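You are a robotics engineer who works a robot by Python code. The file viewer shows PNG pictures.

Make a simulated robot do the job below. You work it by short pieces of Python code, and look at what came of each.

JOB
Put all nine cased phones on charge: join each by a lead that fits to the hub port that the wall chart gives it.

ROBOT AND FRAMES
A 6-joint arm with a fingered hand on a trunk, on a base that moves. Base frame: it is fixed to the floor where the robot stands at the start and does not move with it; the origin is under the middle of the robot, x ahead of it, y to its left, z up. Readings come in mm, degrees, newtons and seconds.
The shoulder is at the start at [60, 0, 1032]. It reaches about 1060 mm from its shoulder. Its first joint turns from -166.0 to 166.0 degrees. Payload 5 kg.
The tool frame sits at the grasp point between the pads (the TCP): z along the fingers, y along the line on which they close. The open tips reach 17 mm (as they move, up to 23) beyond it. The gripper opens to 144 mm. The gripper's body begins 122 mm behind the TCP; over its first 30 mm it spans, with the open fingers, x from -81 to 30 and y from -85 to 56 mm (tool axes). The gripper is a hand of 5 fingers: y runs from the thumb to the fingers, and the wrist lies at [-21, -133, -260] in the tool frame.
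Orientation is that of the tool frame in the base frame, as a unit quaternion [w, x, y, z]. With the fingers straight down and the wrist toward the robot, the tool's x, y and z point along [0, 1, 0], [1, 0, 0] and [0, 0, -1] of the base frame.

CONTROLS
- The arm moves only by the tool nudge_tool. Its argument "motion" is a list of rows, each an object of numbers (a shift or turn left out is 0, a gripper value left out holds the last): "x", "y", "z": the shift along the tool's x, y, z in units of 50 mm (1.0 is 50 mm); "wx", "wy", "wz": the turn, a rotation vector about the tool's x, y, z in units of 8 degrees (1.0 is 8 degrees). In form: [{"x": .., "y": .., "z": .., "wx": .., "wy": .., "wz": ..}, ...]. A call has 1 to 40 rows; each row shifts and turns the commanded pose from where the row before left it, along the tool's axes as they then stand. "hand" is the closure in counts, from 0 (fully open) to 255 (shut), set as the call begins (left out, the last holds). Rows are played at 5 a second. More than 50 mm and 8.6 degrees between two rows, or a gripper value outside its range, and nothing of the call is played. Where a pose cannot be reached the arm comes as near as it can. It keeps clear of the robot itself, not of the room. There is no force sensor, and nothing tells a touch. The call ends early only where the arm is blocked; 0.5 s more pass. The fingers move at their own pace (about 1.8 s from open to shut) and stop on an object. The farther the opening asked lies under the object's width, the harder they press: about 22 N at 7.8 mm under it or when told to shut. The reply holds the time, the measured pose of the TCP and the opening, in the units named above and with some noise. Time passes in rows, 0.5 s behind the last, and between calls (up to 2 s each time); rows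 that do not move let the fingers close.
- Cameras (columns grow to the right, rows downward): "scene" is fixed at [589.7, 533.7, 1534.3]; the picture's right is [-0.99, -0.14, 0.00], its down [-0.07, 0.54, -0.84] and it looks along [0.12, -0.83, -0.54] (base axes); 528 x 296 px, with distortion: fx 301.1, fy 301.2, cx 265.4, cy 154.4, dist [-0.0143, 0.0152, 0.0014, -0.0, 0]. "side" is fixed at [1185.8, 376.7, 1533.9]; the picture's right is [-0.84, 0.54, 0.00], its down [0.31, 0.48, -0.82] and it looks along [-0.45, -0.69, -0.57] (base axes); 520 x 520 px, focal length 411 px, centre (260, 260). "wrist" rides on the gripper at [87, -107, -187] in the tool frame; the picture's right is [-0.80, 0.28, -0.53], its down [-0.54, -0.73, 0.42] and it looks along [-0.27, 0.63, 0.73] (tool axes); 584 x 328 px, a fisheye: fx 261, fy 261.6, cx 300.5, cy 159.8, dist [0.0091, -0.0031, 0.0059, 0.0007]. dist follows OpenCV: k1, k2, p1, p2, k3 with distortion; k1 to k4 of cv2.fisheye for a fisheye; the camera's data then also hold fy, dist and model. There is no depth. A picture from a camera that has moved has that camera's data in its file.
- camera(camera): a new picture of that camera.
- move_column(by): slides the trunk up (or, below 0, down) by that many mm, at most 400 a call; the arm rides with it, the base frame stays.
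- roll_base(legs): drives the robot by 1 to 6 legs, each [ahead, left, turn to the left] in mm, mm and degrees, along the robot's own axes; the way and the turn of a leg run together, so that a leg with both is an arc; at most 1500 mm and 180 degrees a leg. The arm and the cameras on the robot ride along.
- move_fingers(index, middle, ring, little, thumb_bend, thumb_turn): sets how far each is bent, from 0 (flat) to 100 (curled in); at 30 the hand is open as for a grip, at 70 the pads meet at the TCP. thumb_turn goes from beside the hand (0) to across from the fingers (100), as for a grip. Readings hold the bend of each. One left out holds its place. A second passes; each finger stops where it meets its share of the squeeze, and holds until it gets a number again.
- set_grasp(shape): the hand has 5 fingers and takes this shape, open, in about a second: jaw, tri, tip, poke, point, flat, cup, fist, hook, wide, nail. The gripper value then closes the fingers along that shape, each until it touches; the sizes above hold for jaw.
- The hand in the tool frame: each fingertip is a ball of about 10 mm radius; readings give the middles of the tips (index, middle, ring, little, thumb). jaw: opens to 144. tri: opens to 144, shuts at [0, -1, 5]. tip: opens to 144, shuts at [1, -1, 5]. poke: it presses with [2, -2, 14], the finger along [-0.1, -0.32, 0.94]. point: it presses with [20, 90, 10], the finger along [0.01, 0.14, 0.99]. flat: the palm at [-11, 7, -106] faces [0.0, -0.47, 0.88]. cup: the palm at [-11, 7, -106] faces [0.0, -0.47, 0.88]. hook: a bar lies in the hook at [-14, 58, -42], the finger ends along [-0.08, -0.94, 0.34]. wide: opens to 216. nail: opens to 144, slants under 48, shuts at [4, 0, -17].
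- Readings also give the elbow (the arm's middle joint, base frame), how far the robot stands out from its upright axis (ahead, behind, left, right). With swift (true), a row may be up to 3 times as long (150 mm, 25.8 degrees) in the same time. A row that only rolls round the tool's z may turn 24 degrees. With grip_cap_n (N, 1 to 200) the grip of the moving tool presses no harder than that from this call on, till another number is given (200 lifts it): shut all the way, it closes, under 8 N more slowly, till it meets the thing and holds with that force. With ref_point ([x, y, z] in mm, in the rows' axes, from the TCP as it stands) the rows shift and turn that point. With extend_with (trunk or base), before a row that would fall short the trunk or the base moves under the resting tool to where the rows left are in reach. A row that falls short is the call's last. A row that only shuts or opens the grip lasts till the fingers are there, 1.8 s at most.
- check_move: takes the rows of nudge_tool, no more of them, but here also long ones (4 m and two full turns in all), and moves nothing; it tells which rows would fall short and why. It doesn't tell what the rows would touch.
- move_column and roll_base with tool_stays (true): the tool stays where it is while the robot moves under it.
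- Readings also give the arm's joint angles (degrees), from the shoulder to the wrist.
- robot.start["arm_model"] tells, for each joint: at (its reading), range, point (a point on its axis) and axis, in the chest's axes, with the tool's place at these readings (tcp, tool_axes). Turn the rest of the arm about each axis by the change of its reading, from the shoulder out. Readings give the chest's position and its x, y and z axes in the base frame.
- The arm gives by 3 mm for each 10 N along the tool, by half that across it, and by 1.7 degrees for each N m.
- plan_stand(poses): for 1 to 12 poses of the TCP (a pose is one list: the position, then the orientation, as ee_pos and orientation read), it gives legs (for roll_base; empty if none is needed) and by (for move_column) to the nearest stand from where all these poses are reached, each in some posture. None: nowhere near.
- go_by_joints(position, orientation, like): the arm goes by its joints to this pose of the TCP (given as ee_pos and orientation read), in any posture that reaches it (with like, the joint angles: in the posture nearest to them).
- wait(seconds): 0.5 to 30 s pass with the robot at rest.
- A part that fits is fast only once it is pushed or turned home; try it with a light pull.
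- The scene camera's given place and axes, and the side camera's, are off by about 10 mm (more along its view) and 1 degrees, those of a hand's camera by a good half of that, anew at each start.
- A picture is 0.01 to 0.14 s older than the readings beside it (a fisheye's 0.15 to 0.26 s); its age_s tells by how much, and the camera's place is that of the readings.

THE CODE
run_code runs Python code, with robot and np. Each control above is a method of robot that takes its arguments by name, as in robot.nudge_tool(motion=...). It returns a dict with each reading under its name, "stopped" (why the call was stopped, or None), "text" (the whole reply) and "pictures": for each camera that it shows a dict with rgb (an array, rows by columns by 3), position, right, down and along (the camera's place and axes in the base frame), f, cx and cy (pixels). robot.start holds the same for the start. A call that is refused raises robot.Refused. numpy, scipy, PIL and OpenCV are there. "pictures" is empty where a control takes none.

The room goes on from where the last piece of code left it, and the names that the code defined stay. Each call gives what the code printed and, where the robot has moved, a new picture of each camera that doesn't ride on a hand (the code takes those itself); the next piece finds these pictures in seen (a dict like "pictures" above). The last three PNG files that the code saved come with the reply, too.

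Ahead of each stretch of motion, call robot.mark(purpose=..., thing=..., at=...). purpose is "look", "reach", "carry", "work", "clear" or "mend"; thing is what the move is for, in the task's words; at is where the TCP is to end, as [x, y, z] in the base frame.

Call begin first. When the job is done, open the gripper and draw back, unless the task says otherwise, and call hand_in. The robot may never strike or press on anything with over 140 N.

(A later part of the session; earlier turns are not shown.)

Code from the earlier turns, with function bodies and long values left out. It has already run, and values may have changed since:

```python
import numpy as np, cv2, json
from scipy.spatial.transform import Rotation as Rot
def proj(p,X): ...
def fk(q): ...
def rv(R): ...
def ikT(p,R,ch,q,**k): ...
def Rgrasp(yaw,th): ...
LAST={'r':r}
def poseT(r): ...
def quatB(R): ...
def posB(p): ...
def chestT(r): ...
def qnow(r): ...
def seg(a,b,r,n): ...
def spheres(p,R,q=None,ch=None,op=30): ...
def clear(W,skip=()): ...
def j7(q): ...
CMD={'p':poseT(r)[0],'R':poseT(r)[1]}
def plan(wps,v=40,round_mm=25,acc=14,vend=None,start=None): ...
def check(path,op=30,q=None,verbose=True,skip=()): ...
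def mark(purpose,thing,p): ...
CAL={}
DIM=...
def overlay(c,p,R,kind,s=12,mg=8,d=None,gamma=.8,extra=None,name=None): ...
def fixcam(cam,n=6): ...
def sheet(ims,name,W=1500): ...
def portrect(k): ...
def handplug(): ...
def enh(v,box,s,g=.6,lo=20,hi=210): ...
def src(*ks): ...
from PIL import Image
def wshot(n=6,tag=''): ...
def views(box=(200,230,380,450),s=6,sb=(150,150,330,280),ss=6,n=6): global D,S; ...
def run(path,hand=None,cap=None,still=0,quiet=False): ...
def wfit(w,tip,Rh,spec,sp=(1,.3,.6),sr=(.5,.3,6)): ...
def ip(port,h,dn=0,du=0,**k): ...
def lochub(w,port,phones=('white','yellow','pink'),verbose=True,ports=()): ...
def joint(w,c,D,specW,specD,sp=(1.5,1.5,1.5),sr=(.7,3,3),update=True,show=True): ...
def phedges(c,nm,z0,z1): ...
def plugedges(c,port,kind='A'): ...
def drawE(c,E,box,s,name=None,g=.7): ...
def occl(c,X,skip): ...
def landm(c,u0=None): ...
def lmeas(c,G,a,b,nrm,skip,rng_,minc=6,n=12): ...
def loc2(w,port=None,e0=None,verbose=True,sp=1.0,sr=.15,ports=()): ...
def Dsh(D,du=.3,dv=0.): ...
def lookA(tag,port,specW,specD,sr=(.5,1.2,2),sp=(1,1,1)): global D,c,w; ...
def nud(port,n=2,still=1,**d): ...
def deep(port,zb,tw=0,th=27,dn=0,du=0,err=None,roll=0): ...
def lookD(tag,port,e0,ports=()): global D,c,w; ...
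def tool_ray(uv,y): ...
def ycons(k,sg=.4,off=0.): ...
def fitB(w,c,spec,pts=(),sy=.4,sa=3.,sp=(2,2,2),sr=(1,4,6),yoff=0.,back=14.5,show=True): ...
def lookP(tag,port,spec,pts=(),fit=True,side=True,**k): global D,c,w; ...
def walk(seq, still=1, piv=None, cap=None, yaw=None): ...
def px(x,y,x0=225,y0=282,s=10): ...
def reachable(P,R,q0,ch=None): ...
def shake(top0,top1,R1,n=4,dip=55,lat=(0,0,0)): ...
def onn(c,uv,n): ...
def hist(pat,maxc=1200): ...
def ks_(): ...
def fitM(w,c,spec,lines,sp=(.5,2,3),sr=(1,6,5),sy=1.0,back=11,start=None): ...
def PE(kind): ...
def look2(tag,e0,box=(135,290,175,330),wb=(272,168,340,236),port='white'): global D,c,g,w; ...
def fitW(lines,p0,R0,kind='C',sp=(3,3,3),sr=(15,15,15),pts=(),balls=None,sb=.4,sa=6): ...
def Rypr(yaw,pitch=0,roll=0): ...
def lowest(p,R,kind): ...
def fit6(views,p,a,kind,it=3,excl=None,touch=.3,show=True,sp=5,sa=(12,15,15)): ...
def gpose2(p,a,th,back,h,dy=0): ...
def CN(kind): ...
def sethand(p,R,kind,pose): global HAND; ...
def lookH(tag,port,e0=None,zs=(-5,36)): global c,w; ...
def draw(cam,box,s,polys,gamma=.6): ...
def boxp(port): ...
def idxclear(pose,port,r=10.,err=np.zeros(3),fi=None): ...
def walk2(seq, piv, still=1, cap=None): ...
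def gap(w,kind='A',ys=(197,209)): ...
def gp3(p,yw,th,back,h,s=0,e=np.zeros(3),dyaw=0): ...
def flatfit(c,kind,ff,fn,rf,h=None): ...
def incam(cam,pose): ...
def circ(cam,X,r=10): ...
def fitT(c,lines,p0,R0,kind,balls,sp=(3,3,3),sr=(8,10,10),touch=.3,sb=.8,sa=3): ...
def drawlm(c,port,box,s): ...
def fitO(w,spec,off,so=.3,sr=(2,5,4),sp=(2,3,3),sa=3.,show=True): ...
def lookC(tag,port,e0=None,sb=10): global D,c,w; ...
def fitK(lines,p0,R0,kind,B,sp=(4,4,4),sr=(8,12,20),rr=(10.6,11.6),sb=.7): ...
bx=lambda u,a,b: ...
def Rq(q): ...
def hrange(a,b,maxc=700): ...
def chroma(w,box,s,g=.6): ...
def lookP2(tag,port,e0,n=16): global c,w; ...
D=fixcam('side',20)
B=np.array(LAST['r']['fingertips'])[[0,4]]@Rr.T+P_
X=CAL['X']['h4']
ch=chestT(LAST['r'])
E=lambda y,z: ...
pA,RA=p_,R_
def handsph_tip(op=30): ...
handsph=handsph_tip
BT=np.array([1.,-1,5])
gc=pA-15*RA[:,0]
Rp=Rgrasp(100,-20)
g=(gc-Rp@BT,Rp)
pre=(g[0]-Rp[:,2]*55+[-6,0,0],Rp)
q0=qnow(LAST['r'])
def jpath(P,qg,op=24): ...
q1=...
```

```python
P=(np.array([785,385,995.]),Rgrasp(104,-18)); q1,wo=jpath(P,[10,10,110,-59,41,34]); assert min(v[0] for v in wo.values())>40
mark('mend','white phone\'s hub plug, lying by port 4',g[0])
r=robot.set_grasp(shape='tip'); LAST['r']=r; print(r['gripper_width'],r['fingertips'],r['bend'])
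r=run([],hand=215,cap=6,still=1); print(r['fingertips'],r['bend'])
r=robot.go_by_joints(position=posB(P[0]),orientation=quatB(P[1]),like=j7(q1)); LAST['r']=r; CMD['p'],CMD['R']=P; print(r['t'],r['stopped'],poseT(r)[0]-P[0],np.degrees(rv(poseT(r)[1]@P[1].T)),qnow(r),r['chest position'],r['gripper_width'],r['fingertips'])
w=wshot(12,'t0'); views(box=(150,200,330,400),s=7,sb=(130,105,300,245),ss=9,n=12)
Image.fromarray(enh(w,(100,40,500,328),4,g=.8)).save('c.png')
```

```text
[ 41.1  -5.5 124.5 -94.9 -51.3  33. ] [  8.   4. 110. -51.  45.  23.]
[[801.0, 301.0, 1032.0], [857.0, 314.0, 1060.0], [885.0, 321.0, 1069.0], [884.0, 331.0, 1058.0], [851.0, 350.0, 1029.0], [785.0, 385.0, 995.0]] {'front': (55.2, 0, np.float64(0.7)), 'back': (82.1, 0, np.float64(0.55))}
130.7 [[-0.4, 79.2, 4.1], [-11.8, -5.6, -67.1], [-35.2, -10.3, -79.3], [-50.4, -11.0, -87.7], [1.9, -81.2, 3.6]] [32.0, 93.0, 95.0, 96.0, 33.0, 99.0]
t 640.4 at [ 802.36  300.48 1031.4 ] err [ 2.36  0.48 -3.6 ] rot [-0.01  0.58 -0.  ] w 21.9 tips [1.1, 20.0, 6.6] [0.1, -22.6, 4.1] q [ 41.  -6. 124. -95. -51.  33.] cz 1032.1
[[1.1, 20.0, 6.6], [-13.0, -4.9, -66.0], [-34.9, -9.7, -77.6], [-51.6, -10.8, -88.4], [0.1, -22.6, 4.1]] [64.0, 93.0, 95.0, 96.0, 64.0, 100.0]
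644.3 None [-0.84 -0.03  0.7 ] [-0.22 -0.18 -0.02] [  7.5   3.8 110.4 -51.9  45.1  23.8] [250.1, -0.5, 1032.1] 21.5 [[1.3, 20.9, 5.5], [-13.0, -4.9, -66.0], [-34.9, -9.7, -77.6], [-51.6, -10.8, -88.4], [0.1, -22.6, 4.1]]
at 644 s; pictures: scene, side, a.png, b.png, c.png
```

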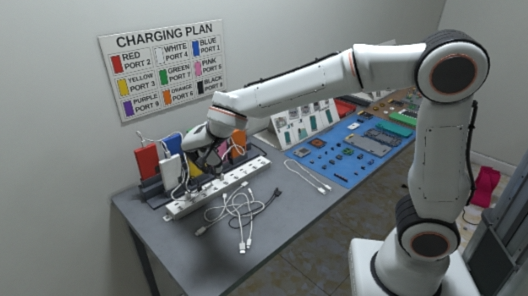

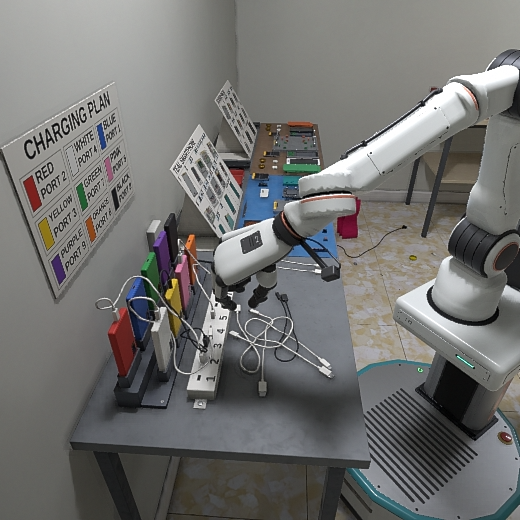

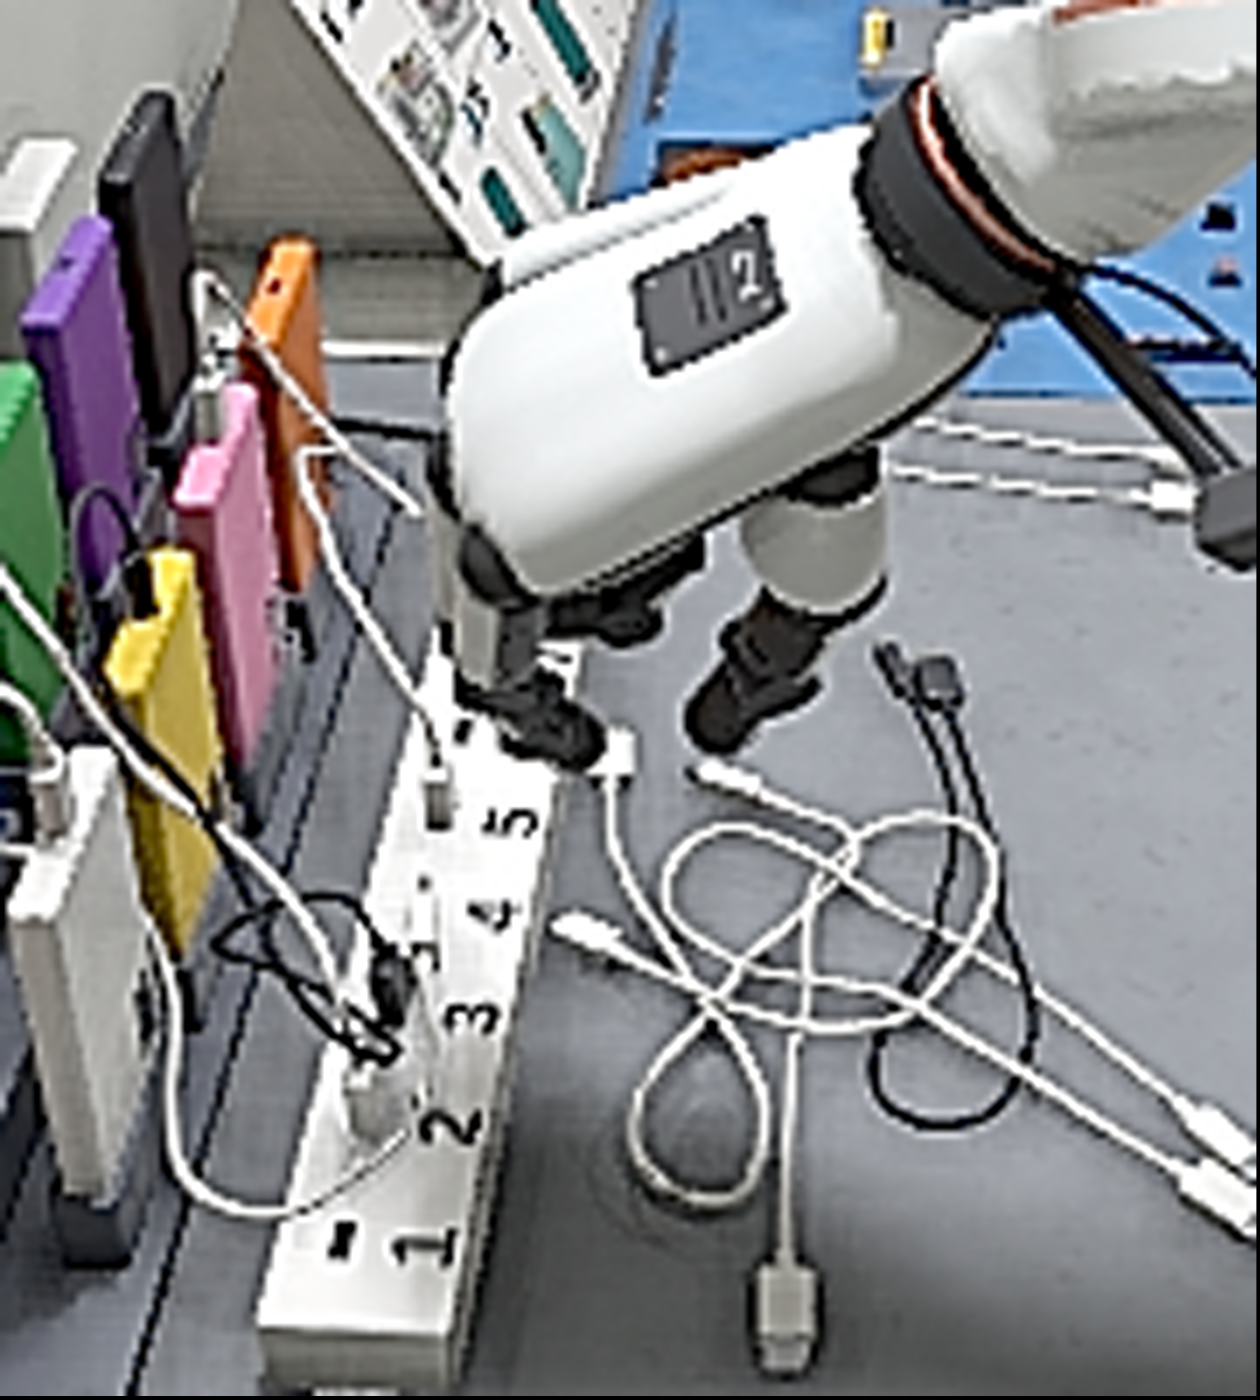

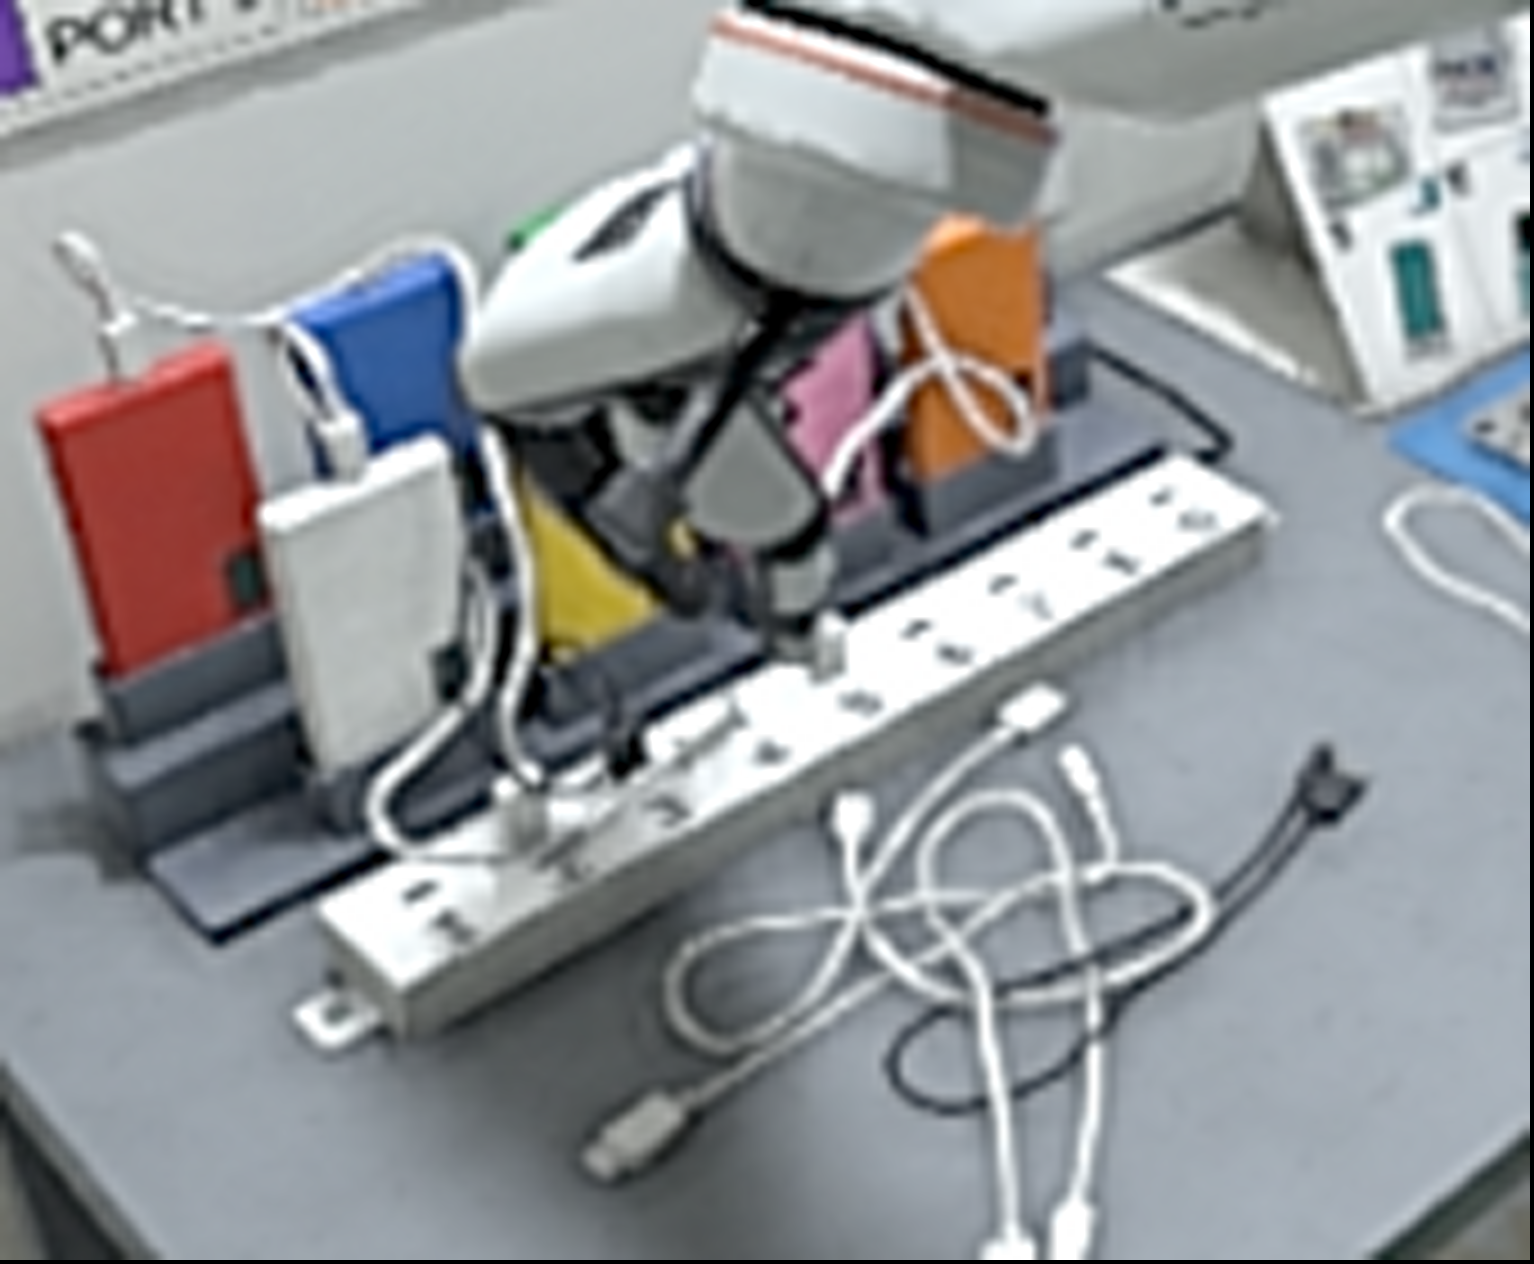

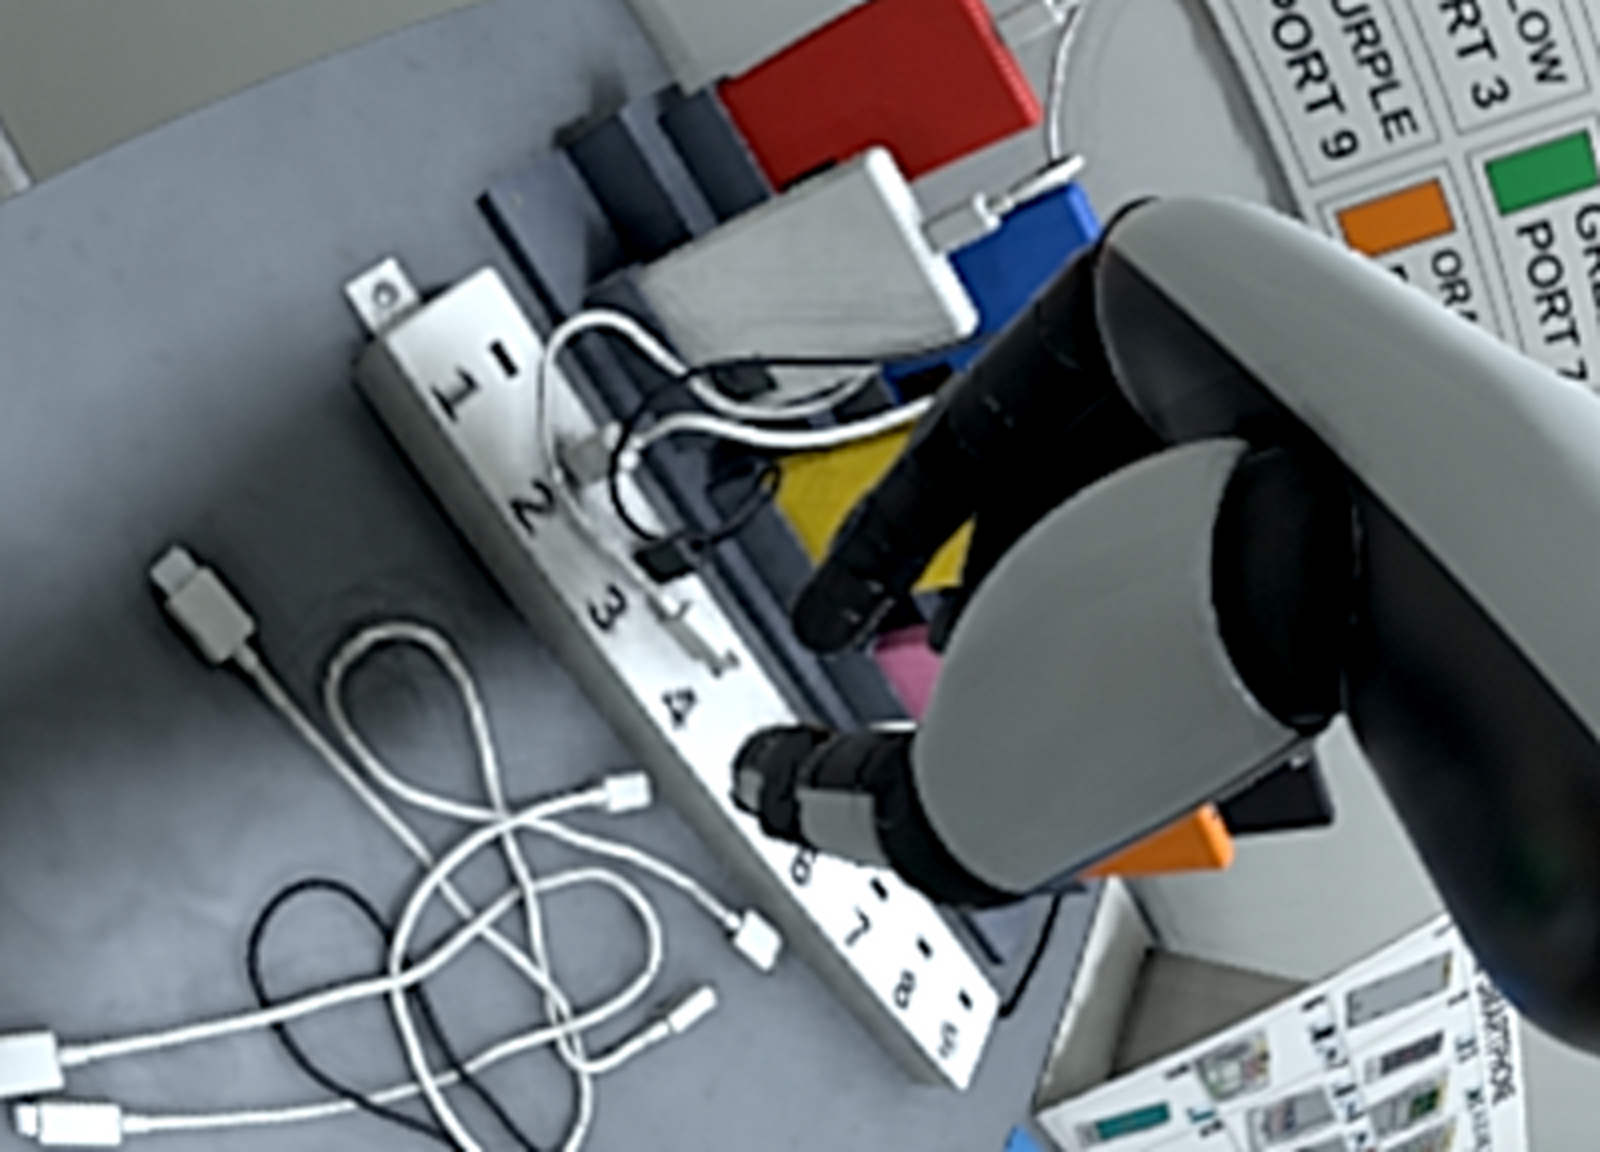

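```python
c=loc2(w,None,verbose=True); P_,Rr=c['pose']
def drawsph(cam,box,s,W,name=None):
    im=enh(cam,box,s,g=.7,lo=10,hi=215).copy()
    for x in W:
        cv2.polylines(im,[np.round((proj(cam,circ(cam,x[:3],x[3]))-box[:2]+.5)*s).astype(np.int32)],True,(0,255,0),1)
    return im
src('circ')
W=spheres(P_,Rr,None,None,21.5)
sheet([drawsph(D,(200,225,290,320),11,W[:21]),enh(D,(200,225,290,320),11,g=.55,lo=5,hi=215)],'a.png',2000)
sheet([drawsph(c,(270,70,430,280),5,W[:21]),enh(c,(270,70,430,280),5,g=.4,lo=0,hi=215)],'b.png',1900)
```

```text
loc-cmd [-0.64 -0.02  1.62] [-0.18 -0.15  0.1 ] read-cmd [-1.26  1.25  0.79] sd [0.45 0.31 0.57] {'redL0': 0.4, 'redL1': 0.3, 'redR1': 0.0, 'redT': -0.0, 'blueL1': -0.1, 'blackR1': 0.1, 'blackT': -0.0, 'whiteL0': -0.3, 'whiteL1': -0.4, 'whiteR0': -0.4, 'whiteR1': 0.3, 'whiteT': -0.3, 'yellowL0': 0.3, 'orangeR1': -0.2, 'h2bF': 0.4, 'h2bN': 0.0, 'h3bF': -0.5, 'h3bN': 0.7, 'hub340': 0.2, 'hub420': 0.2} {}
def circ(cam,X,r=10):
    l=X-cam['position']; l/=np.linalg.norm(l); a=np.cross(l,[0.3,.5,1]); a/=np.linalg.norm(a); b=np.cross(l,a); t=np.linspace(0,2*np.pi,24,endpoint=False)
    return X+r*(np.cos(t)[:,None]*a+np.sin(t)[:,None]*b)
at 644 s; pictures: a.png, b.png
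```

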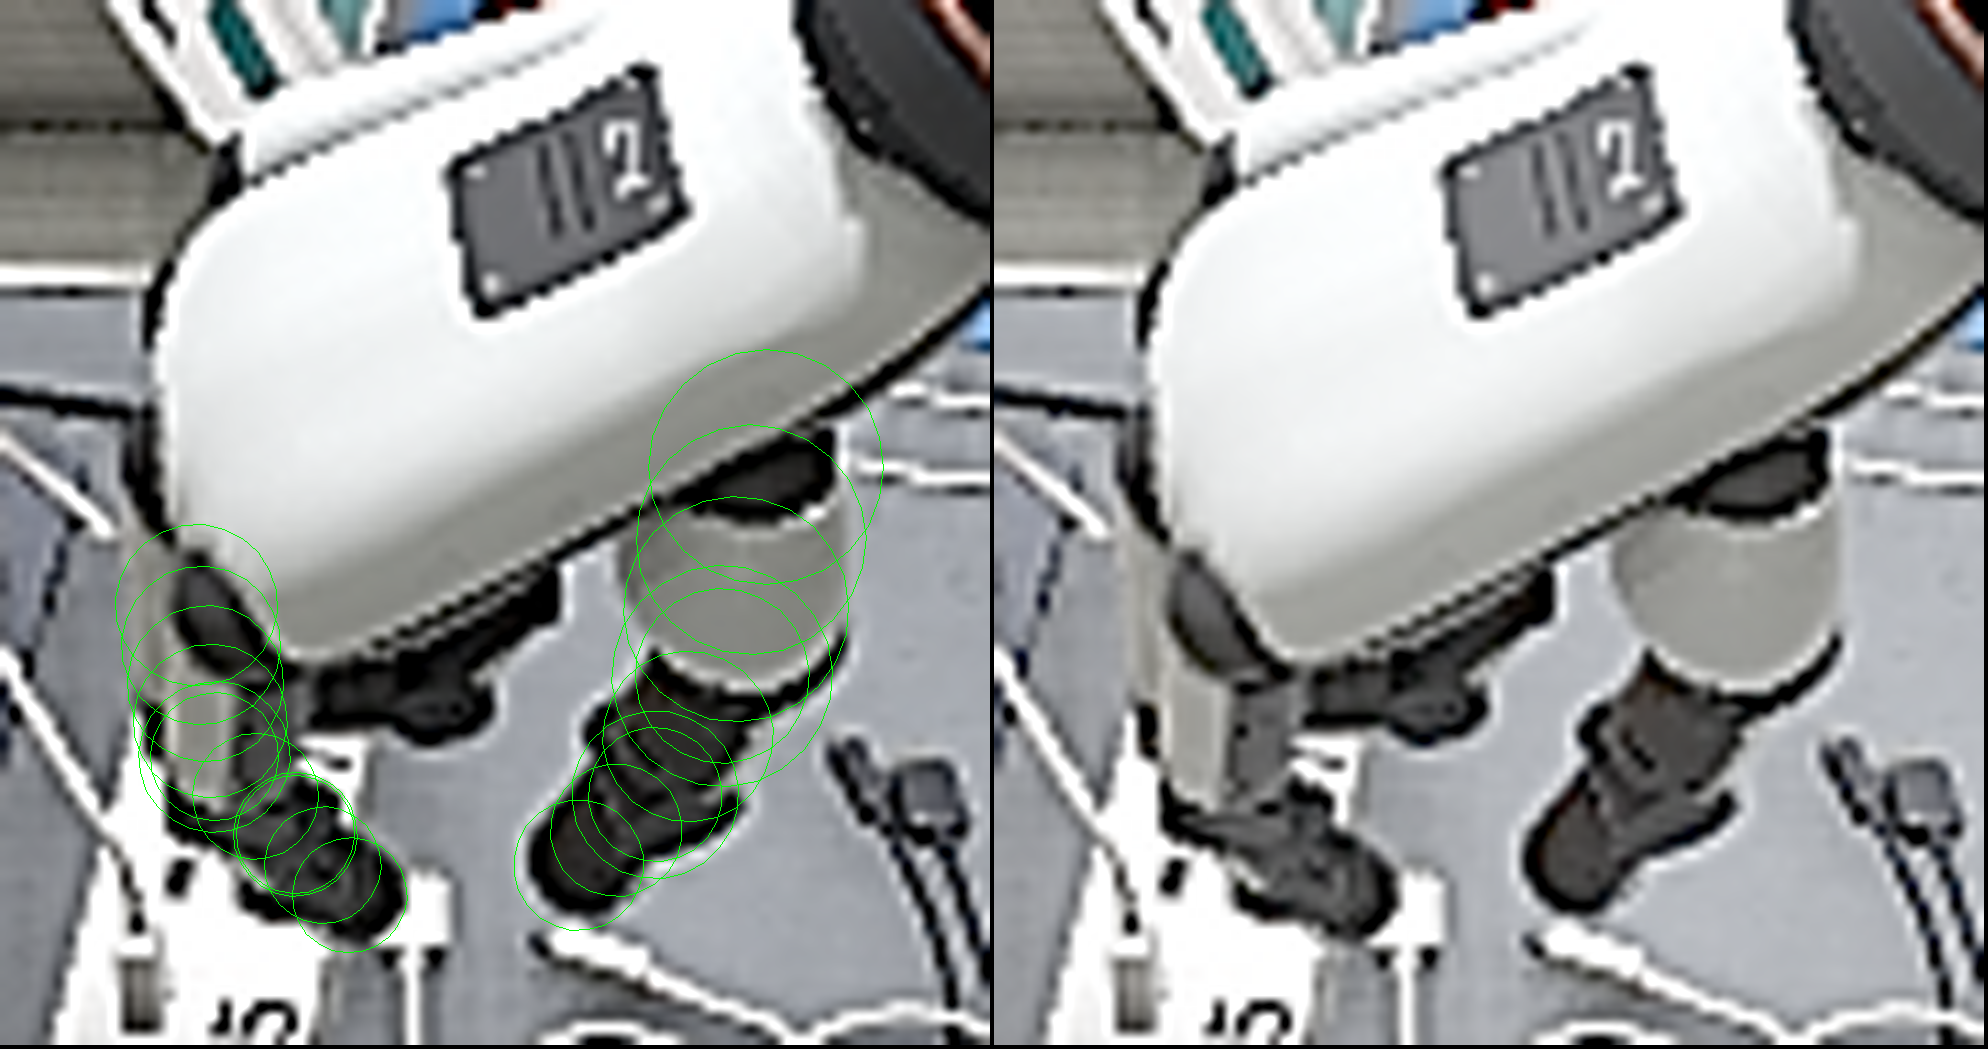

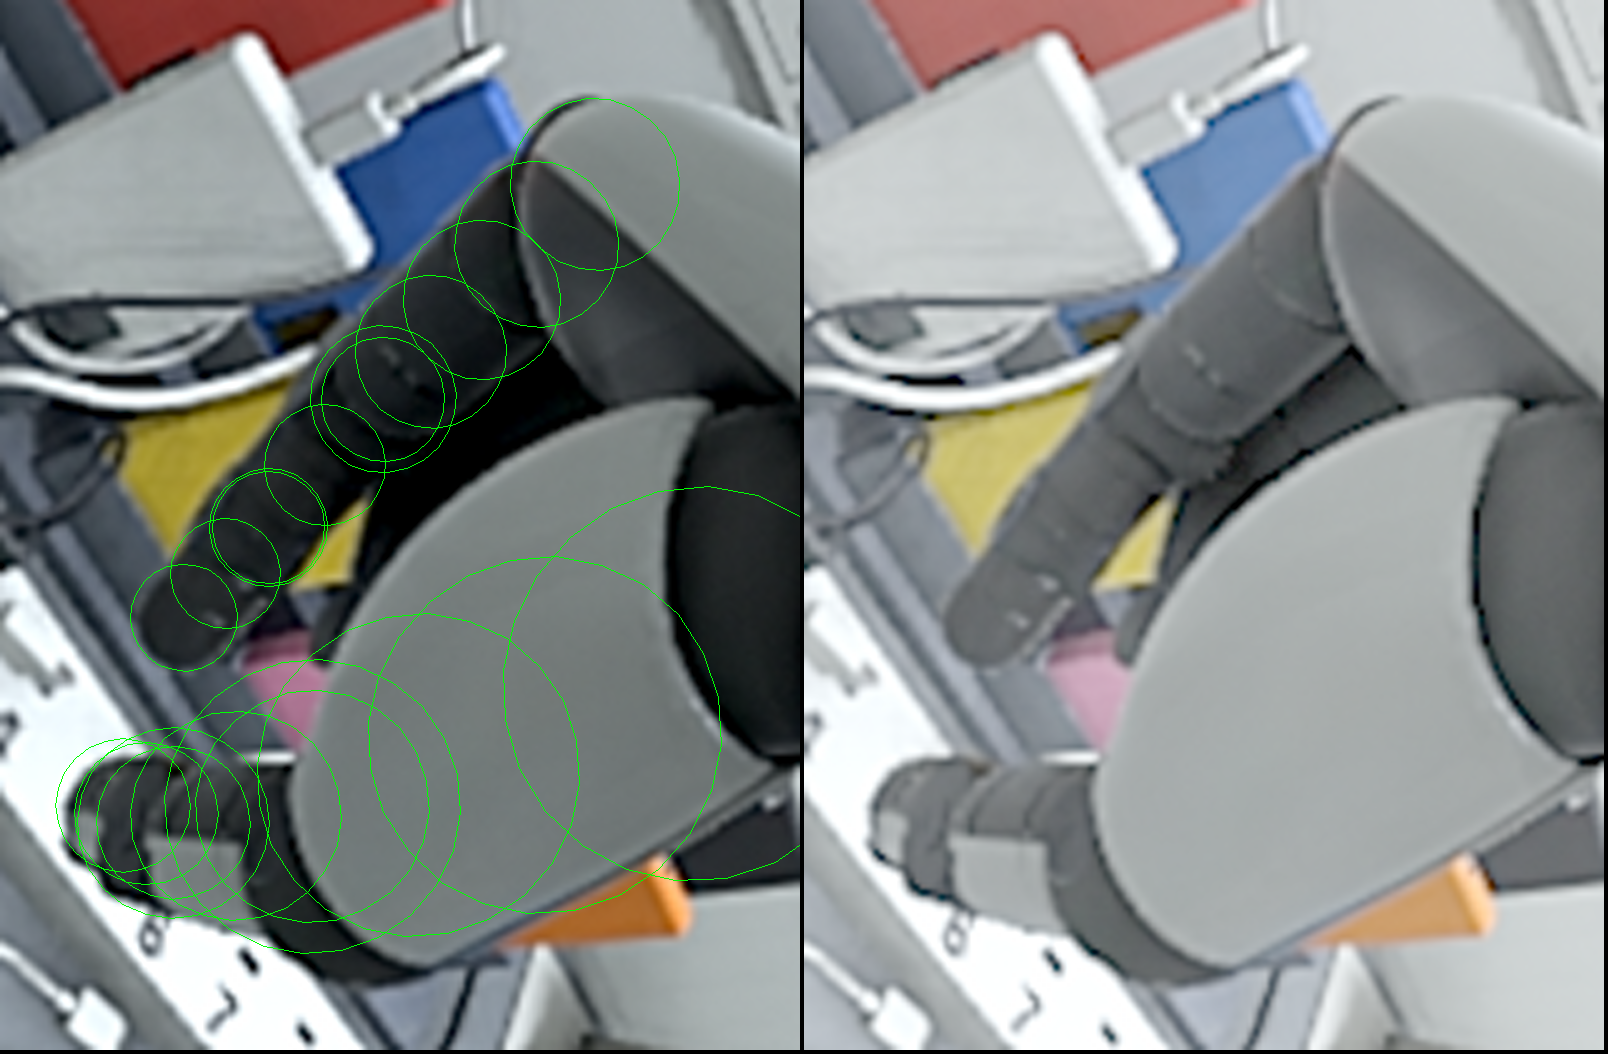

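```python
BT=np.array([.7,-1,5.]); e=np.array([-.8,.4,1.])
Rp=Rgrasp(99.5,-18); g=(gc-Rp@BT-e,Rp); pre=(g[0]-Rp[:,2]*20,Rp)
path=plan([(g[0]-Rp[:,2]*62+[-10,-12,0],Rp),pre],v=34,acc=10,vend=5,round_mm=20); _,wo,_=check(path,18); assert min(v[0] for v in wo.values())>3
run(path,hand=225,still=1)
def lookT(tag,port,e0,p,R,kind='A',n=16,ga=1.2,mg=14):
    global w,c,D,P_,Rr,B
    w=wshot(n,tag); c=loc2(w,port,e0=None if e0 is None else np.array(e0,float),verbose=False); P_,Rr=c['pose']; f=np.array(LAST['r']['fingertips']); B=f[[0,4]]@Rr.T+P_; D=fixcam('side',n); X0=CAL['X'][port]
    print(tag,'err',c['err'].round(2),'sd',c['sd'].round(1),'read',(poseT(LAST['r'])[0]-CMD['p']).round(1),'w',LAST['r']['gripper_width'],f[0],f[4],'balls',(B-X0).round(1).tolist())
    if p is None: ph,Rh=handplug(); p,R=P_+Rr@ph,Rr@Rh
    print('  balls in plug',((B-p)@R).round(1).tolist(),'tip',(p+DIM[kind]['l']*R[:,0]-X0).round(1))
    sheet([overlay(c,p,R,kind,s=11,mg=mg,extra=[portrect(port),circ(c,B[0]),circ(c,B[1])],gamma=ga),overlay(D,p,R,kind,s=16,mg=mg-2,extra=[portrect(port),circ(D,B[0]),circ(D,B[1])],gamma=ga)],'a.png',1900)
lookT('t1','h4',None,pA,RA,mg=22)
```

```text
rows 7 ikerr 0.0 qend [ 13.  20. 104. -58.  37.  36.] qmin [  8.   5. 104. -58.  37.  24.] qmax [ 13.  20. 110. -52.  44.  36.] dq [1. 4. 2. 2. 2. 3.]
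  clear {'table': (47.5, 11, 6), 'hub': (17.5, 11, 6), 'front': (11.8, 21, 6), 'back': (61.7, 66, 6), 'rack': (34.5, 0, 6), 'plate': (42.0, 0, 6)}
t 646.2 at [861.25 368.21 906.7 ] err [ 0.27 -0.13  0.91] rot [ 0.18  0.11 -0.25] w 17.0 tips [0.7, 18.2, 5.8] [0.5, -20.1, 3.6] q [ 12.  20. 103. -57.  37.  36.] cz 1031.6
t1 err [ 0.41 -0.97  0.58] sd [0.3 0.2 0.3] read [ 0.3 -0.1  0.9] w 17.0 [ 0.7 18.2  5.8] [  0.5 -20.1   3.6] balls [[14.3, 29.7, 28.6], [-23.5, 23.6, 30.8]]
  balls in plug [[-19.3, 19.0, -21.7], [-20.1, 24.1, 16.3]] tip [-0.5 -1.7  7.9]
at 646 s; pictures: scene, side, a.png
```

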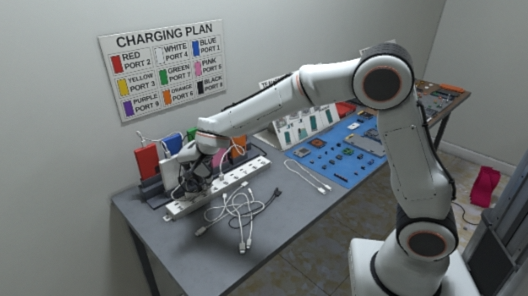

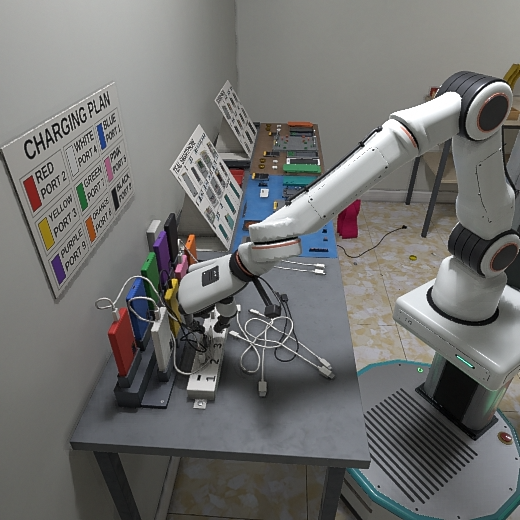

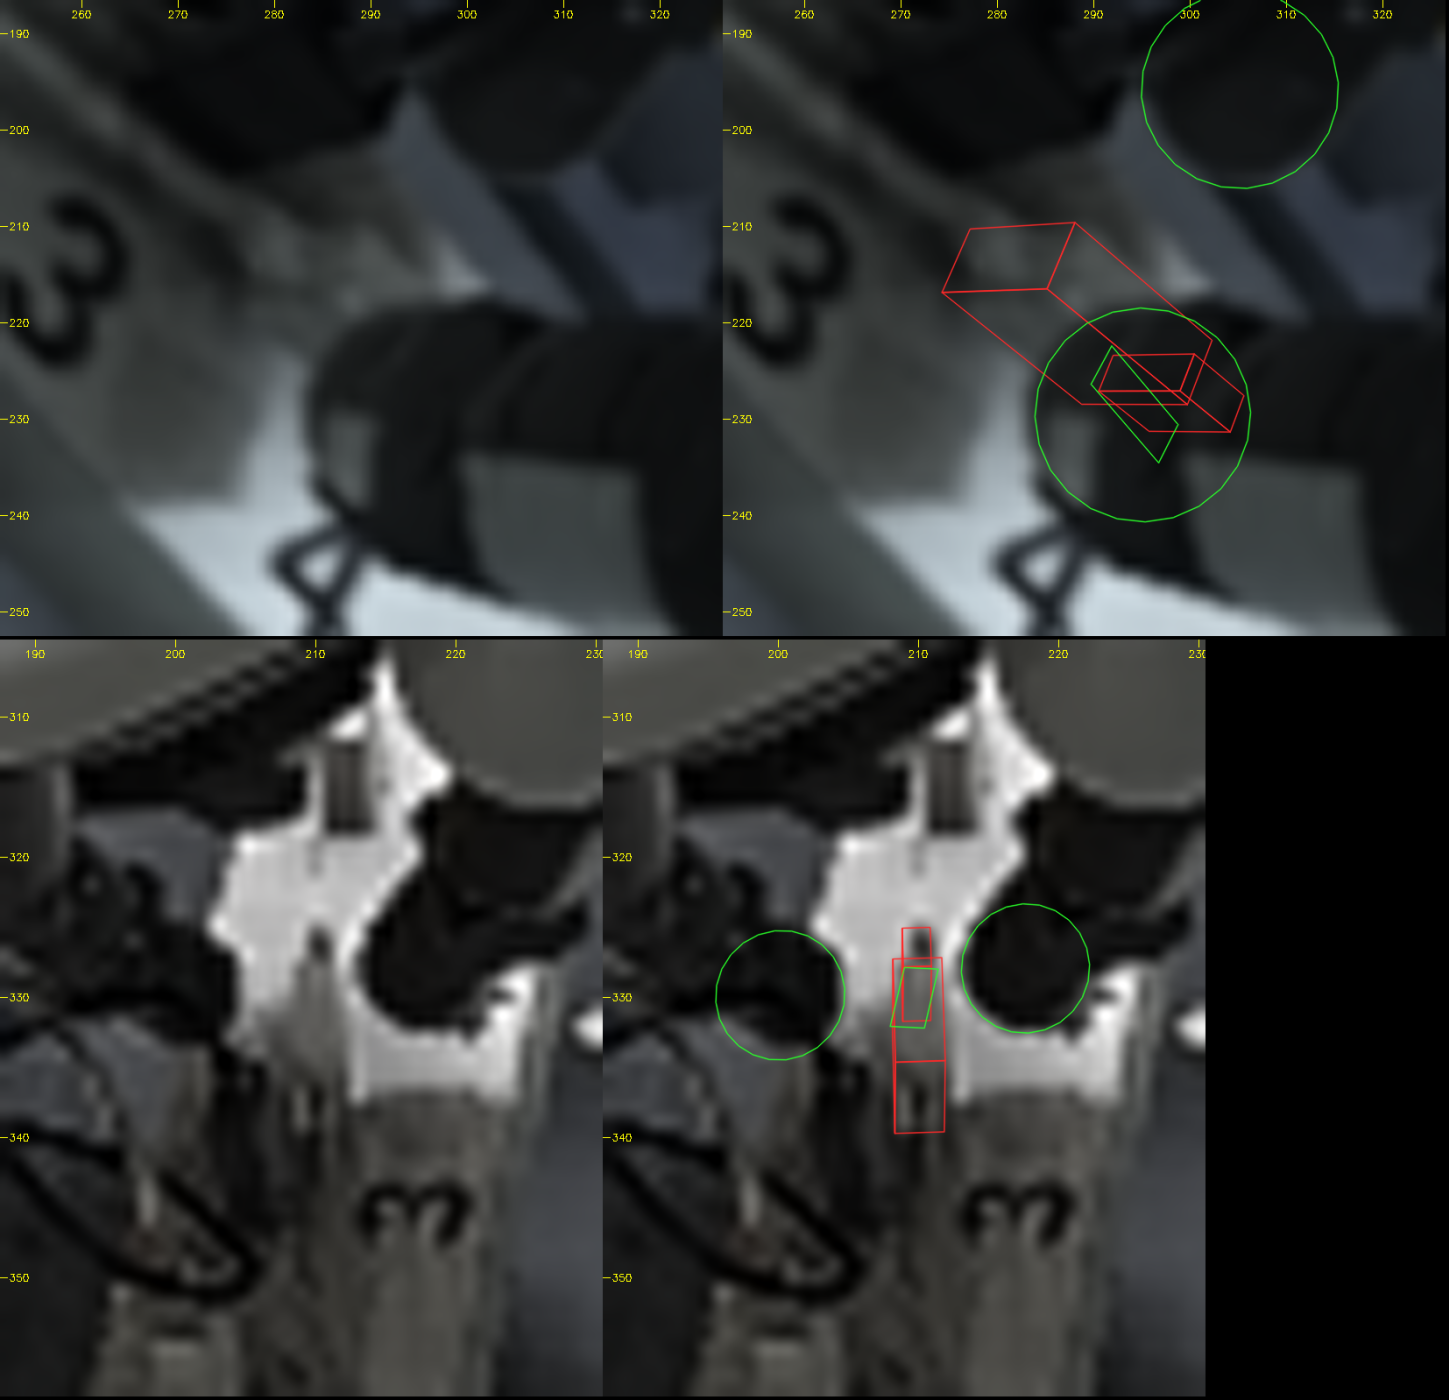

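```python
def Rt(yaw,th,al=-4.3): return Rgrasp(yaw,th)@Rot.from_rotvec(np.radians([al,0,0])).as_matrix()
BT=np.array([.7,-1,5.]); e=np.array([.3,-.7,.7])
Rp=Rt(100,-18); gc=pA-15.3*RA[:,0]; gc[2]=872+10.6; g=(gc-Rp@BT-e,Rp)
path=plan([g],v=12,acc=6,vend=3); check(path,17)
run(path,still=1,quiet=True); run([],hand=255,cap=6,still=3,quiet=True)
lookT('t2','h4',e,pA,RA,mg=16,ga=.8)
```

```text
rows 4 ikerr 0.0 qend [ 13.  19. 109. -70.  30.  52.] qmin [ 13.  19. 105. -70.  30.  38.] qmax [ 13.  19. 109. -60.  35.  52.] dq [0. 0. 2. 5. 3. 6.]
  clear {'table': (27.3, 11, 3), 'hub': (-2.7, 11, 3), 'front': (12.6, 21, 0), 'back': (63.5, 66, 0), 'rack': (30.8, 3, 3), 'plate': (26.2, 0, 3)}
t2 err [ 0.43 -0.35  2.86] sd [0.3 0.2 0.3] read [-0.2  0.7  1.8] w 3.9 [ 1.8 11.   5.3] [ -1.  -14.7   4.1] balls [[6.8, 25.8, 13.0], [-18.0, 18.5, 13.2]]
  balls in plug [[-16.8, 4.0, -12.5], [-14.1, 6.2, 13.1]] tip [-0.5 -1.7  7.9]
at 649 s; pictures: scene, side, a.png
```

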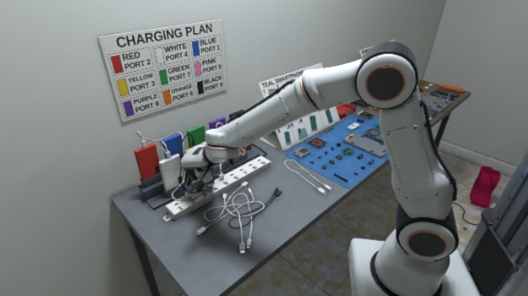

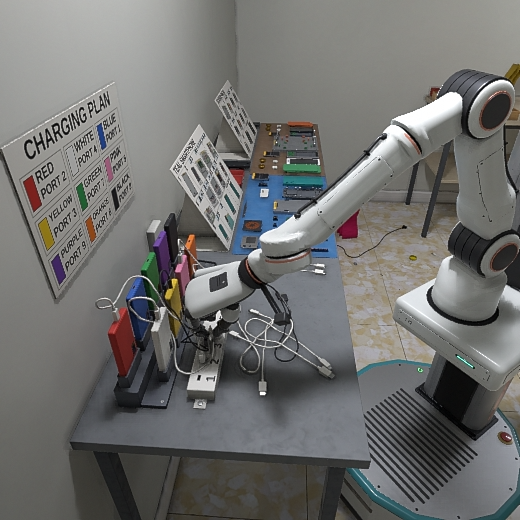

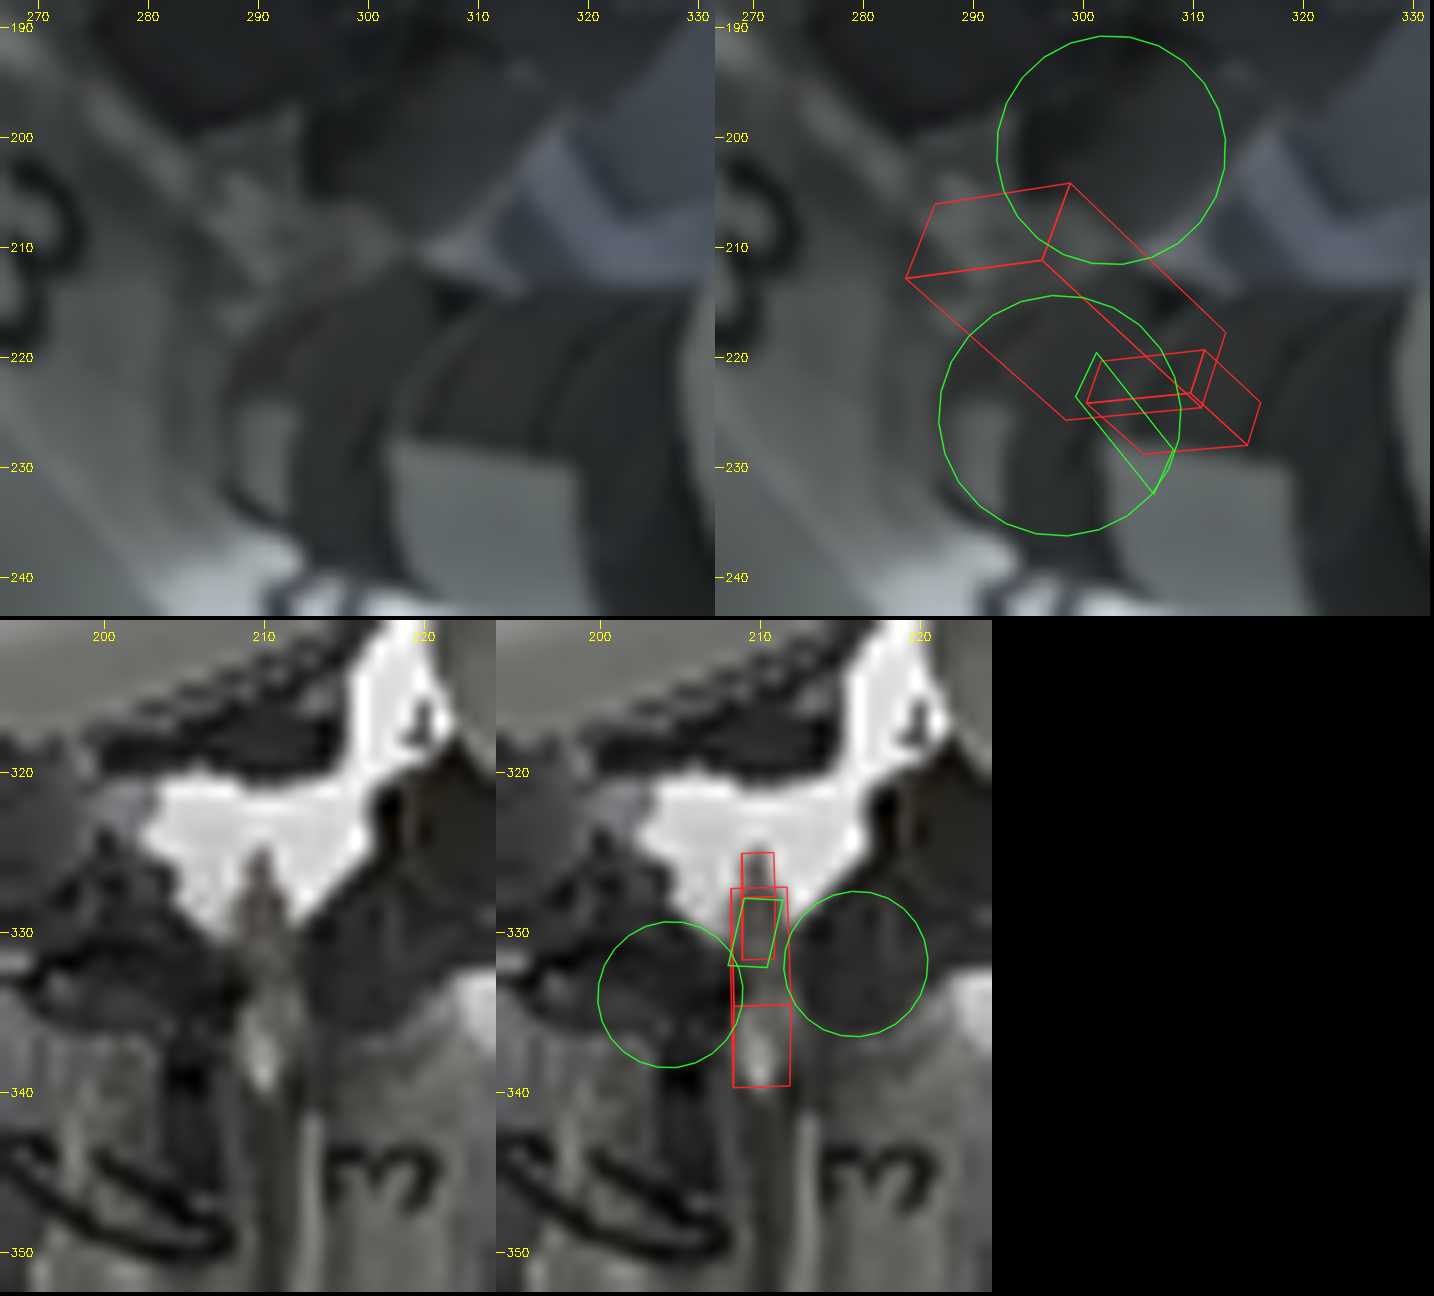

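```python
P0=(P_-[0,0,.5],Rr); RAf=Rypr(-79.6,0,91.5)
HAND=dict(kind='A',R=Rr.T@RAf,tip=Rr.T@(pA+9*RA[:,0]-P0[0])); BM_t=Rr.T@(B.mean(0)-P_); print(HAND,BM_t,(B.mean(0)-[0,0,.5]-pA)@RAf)
e=np.array([.3,-.3,2.])
def pitched(phi): return Rypr(-90.4,phi,90)
R1=pitched(27)@HAND['R'].T; corner=HAND['tip']+HAND['R']@[0,-6,0]
g=(X+[0,-3,1.0]-R1@corner-e,R1); print(g[0]+e+R1@BM_t-X, np.degrees(rv(R1@Rt(90,9).T)))
path=plan([(CMD['p']+[1,-1,3],CMD['R']),g],v=22,acc=10,vend=8,round_mm=3); _,wo,_=check(path,6)
for p,R in path: print((p+e+R@corner-X).round(1))
assert wo['front'][0]>2
run(path,cap=12,still=1,quiet=True)
lookT('t3','h4',e,None,None,mg=16,ga=.7)
S=fixcam('scene',16); ph,Rh=handplug(); sheet([overlay(S,P_+Rr@ph,Rr@Rh,'A',s=22,mg=12,extra=[portrect('h4')],gamma=.8)],'b.png',1900)
```

```text
{'kind': 'A', 'R': array([[-0.95, -0.31,  0.  ],
       [-0.02,  0.04, -1.  ],
       [ 0.31, -0.95, -0.05]]), 'tip': array([-21.39,  -1.88,  16.69])} [ 0.4  -1.85  4.7 ] [-15.42   4.66   0.56]
[-0.44 13.91 21.61] [ 0.07  1.64 -0.05]
rows 10 ikerr 0.0 qend [ 25.  16. 111.  -9.  14.  17.] qmin [ 14.  16. 109. -68.  14.  17.] qmax [ 25.  18. 111.  -9.  29.  50.] dq [ 1.  0.  0. 10.  2.  7.]
  clear {'table': (30.8, 11, 0), 'hub': (0.8, 11, 0), 'front': (6.9, 66, 9), 'back': (64.2, 54, 9), 'rack': (31.0, 1, 9), 'plate': (30.3, 0, 0)}
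[ 0.5 -2.8  4.3]
[ 0.4 -3.1  3.8]
[ 0.3 -3.3  3.2]
[ 0.2 -3.5  2.6]
[ 0.1 -3.5  2.2]
[ 0.1 -3.5  1.8]
[ 0.  -3.4  1.4]
[ 0.  -3.3  1.2]
[-0.  -3.1  1. ]
[ 0. -3.  1.]
t3 err [-0.18  0.04  1.05] sd [0.3 0.2 0.3] read [ 0.2  0.1 -0.9] w 1.8 [ 1.8 11.   5.3] [ -0.7 -14.9   3.6] balls [[12.0, 15.6, 20.9], [-14.0, 13.1, 20.9]]
  balls in plug [[-16.8, 4.2, -12.3], [-14.5, 5.5, 13.6]] tip [-0.4 -5.4  5.4]
at 651 s; pictures: scene, side, a.png, b.png
```

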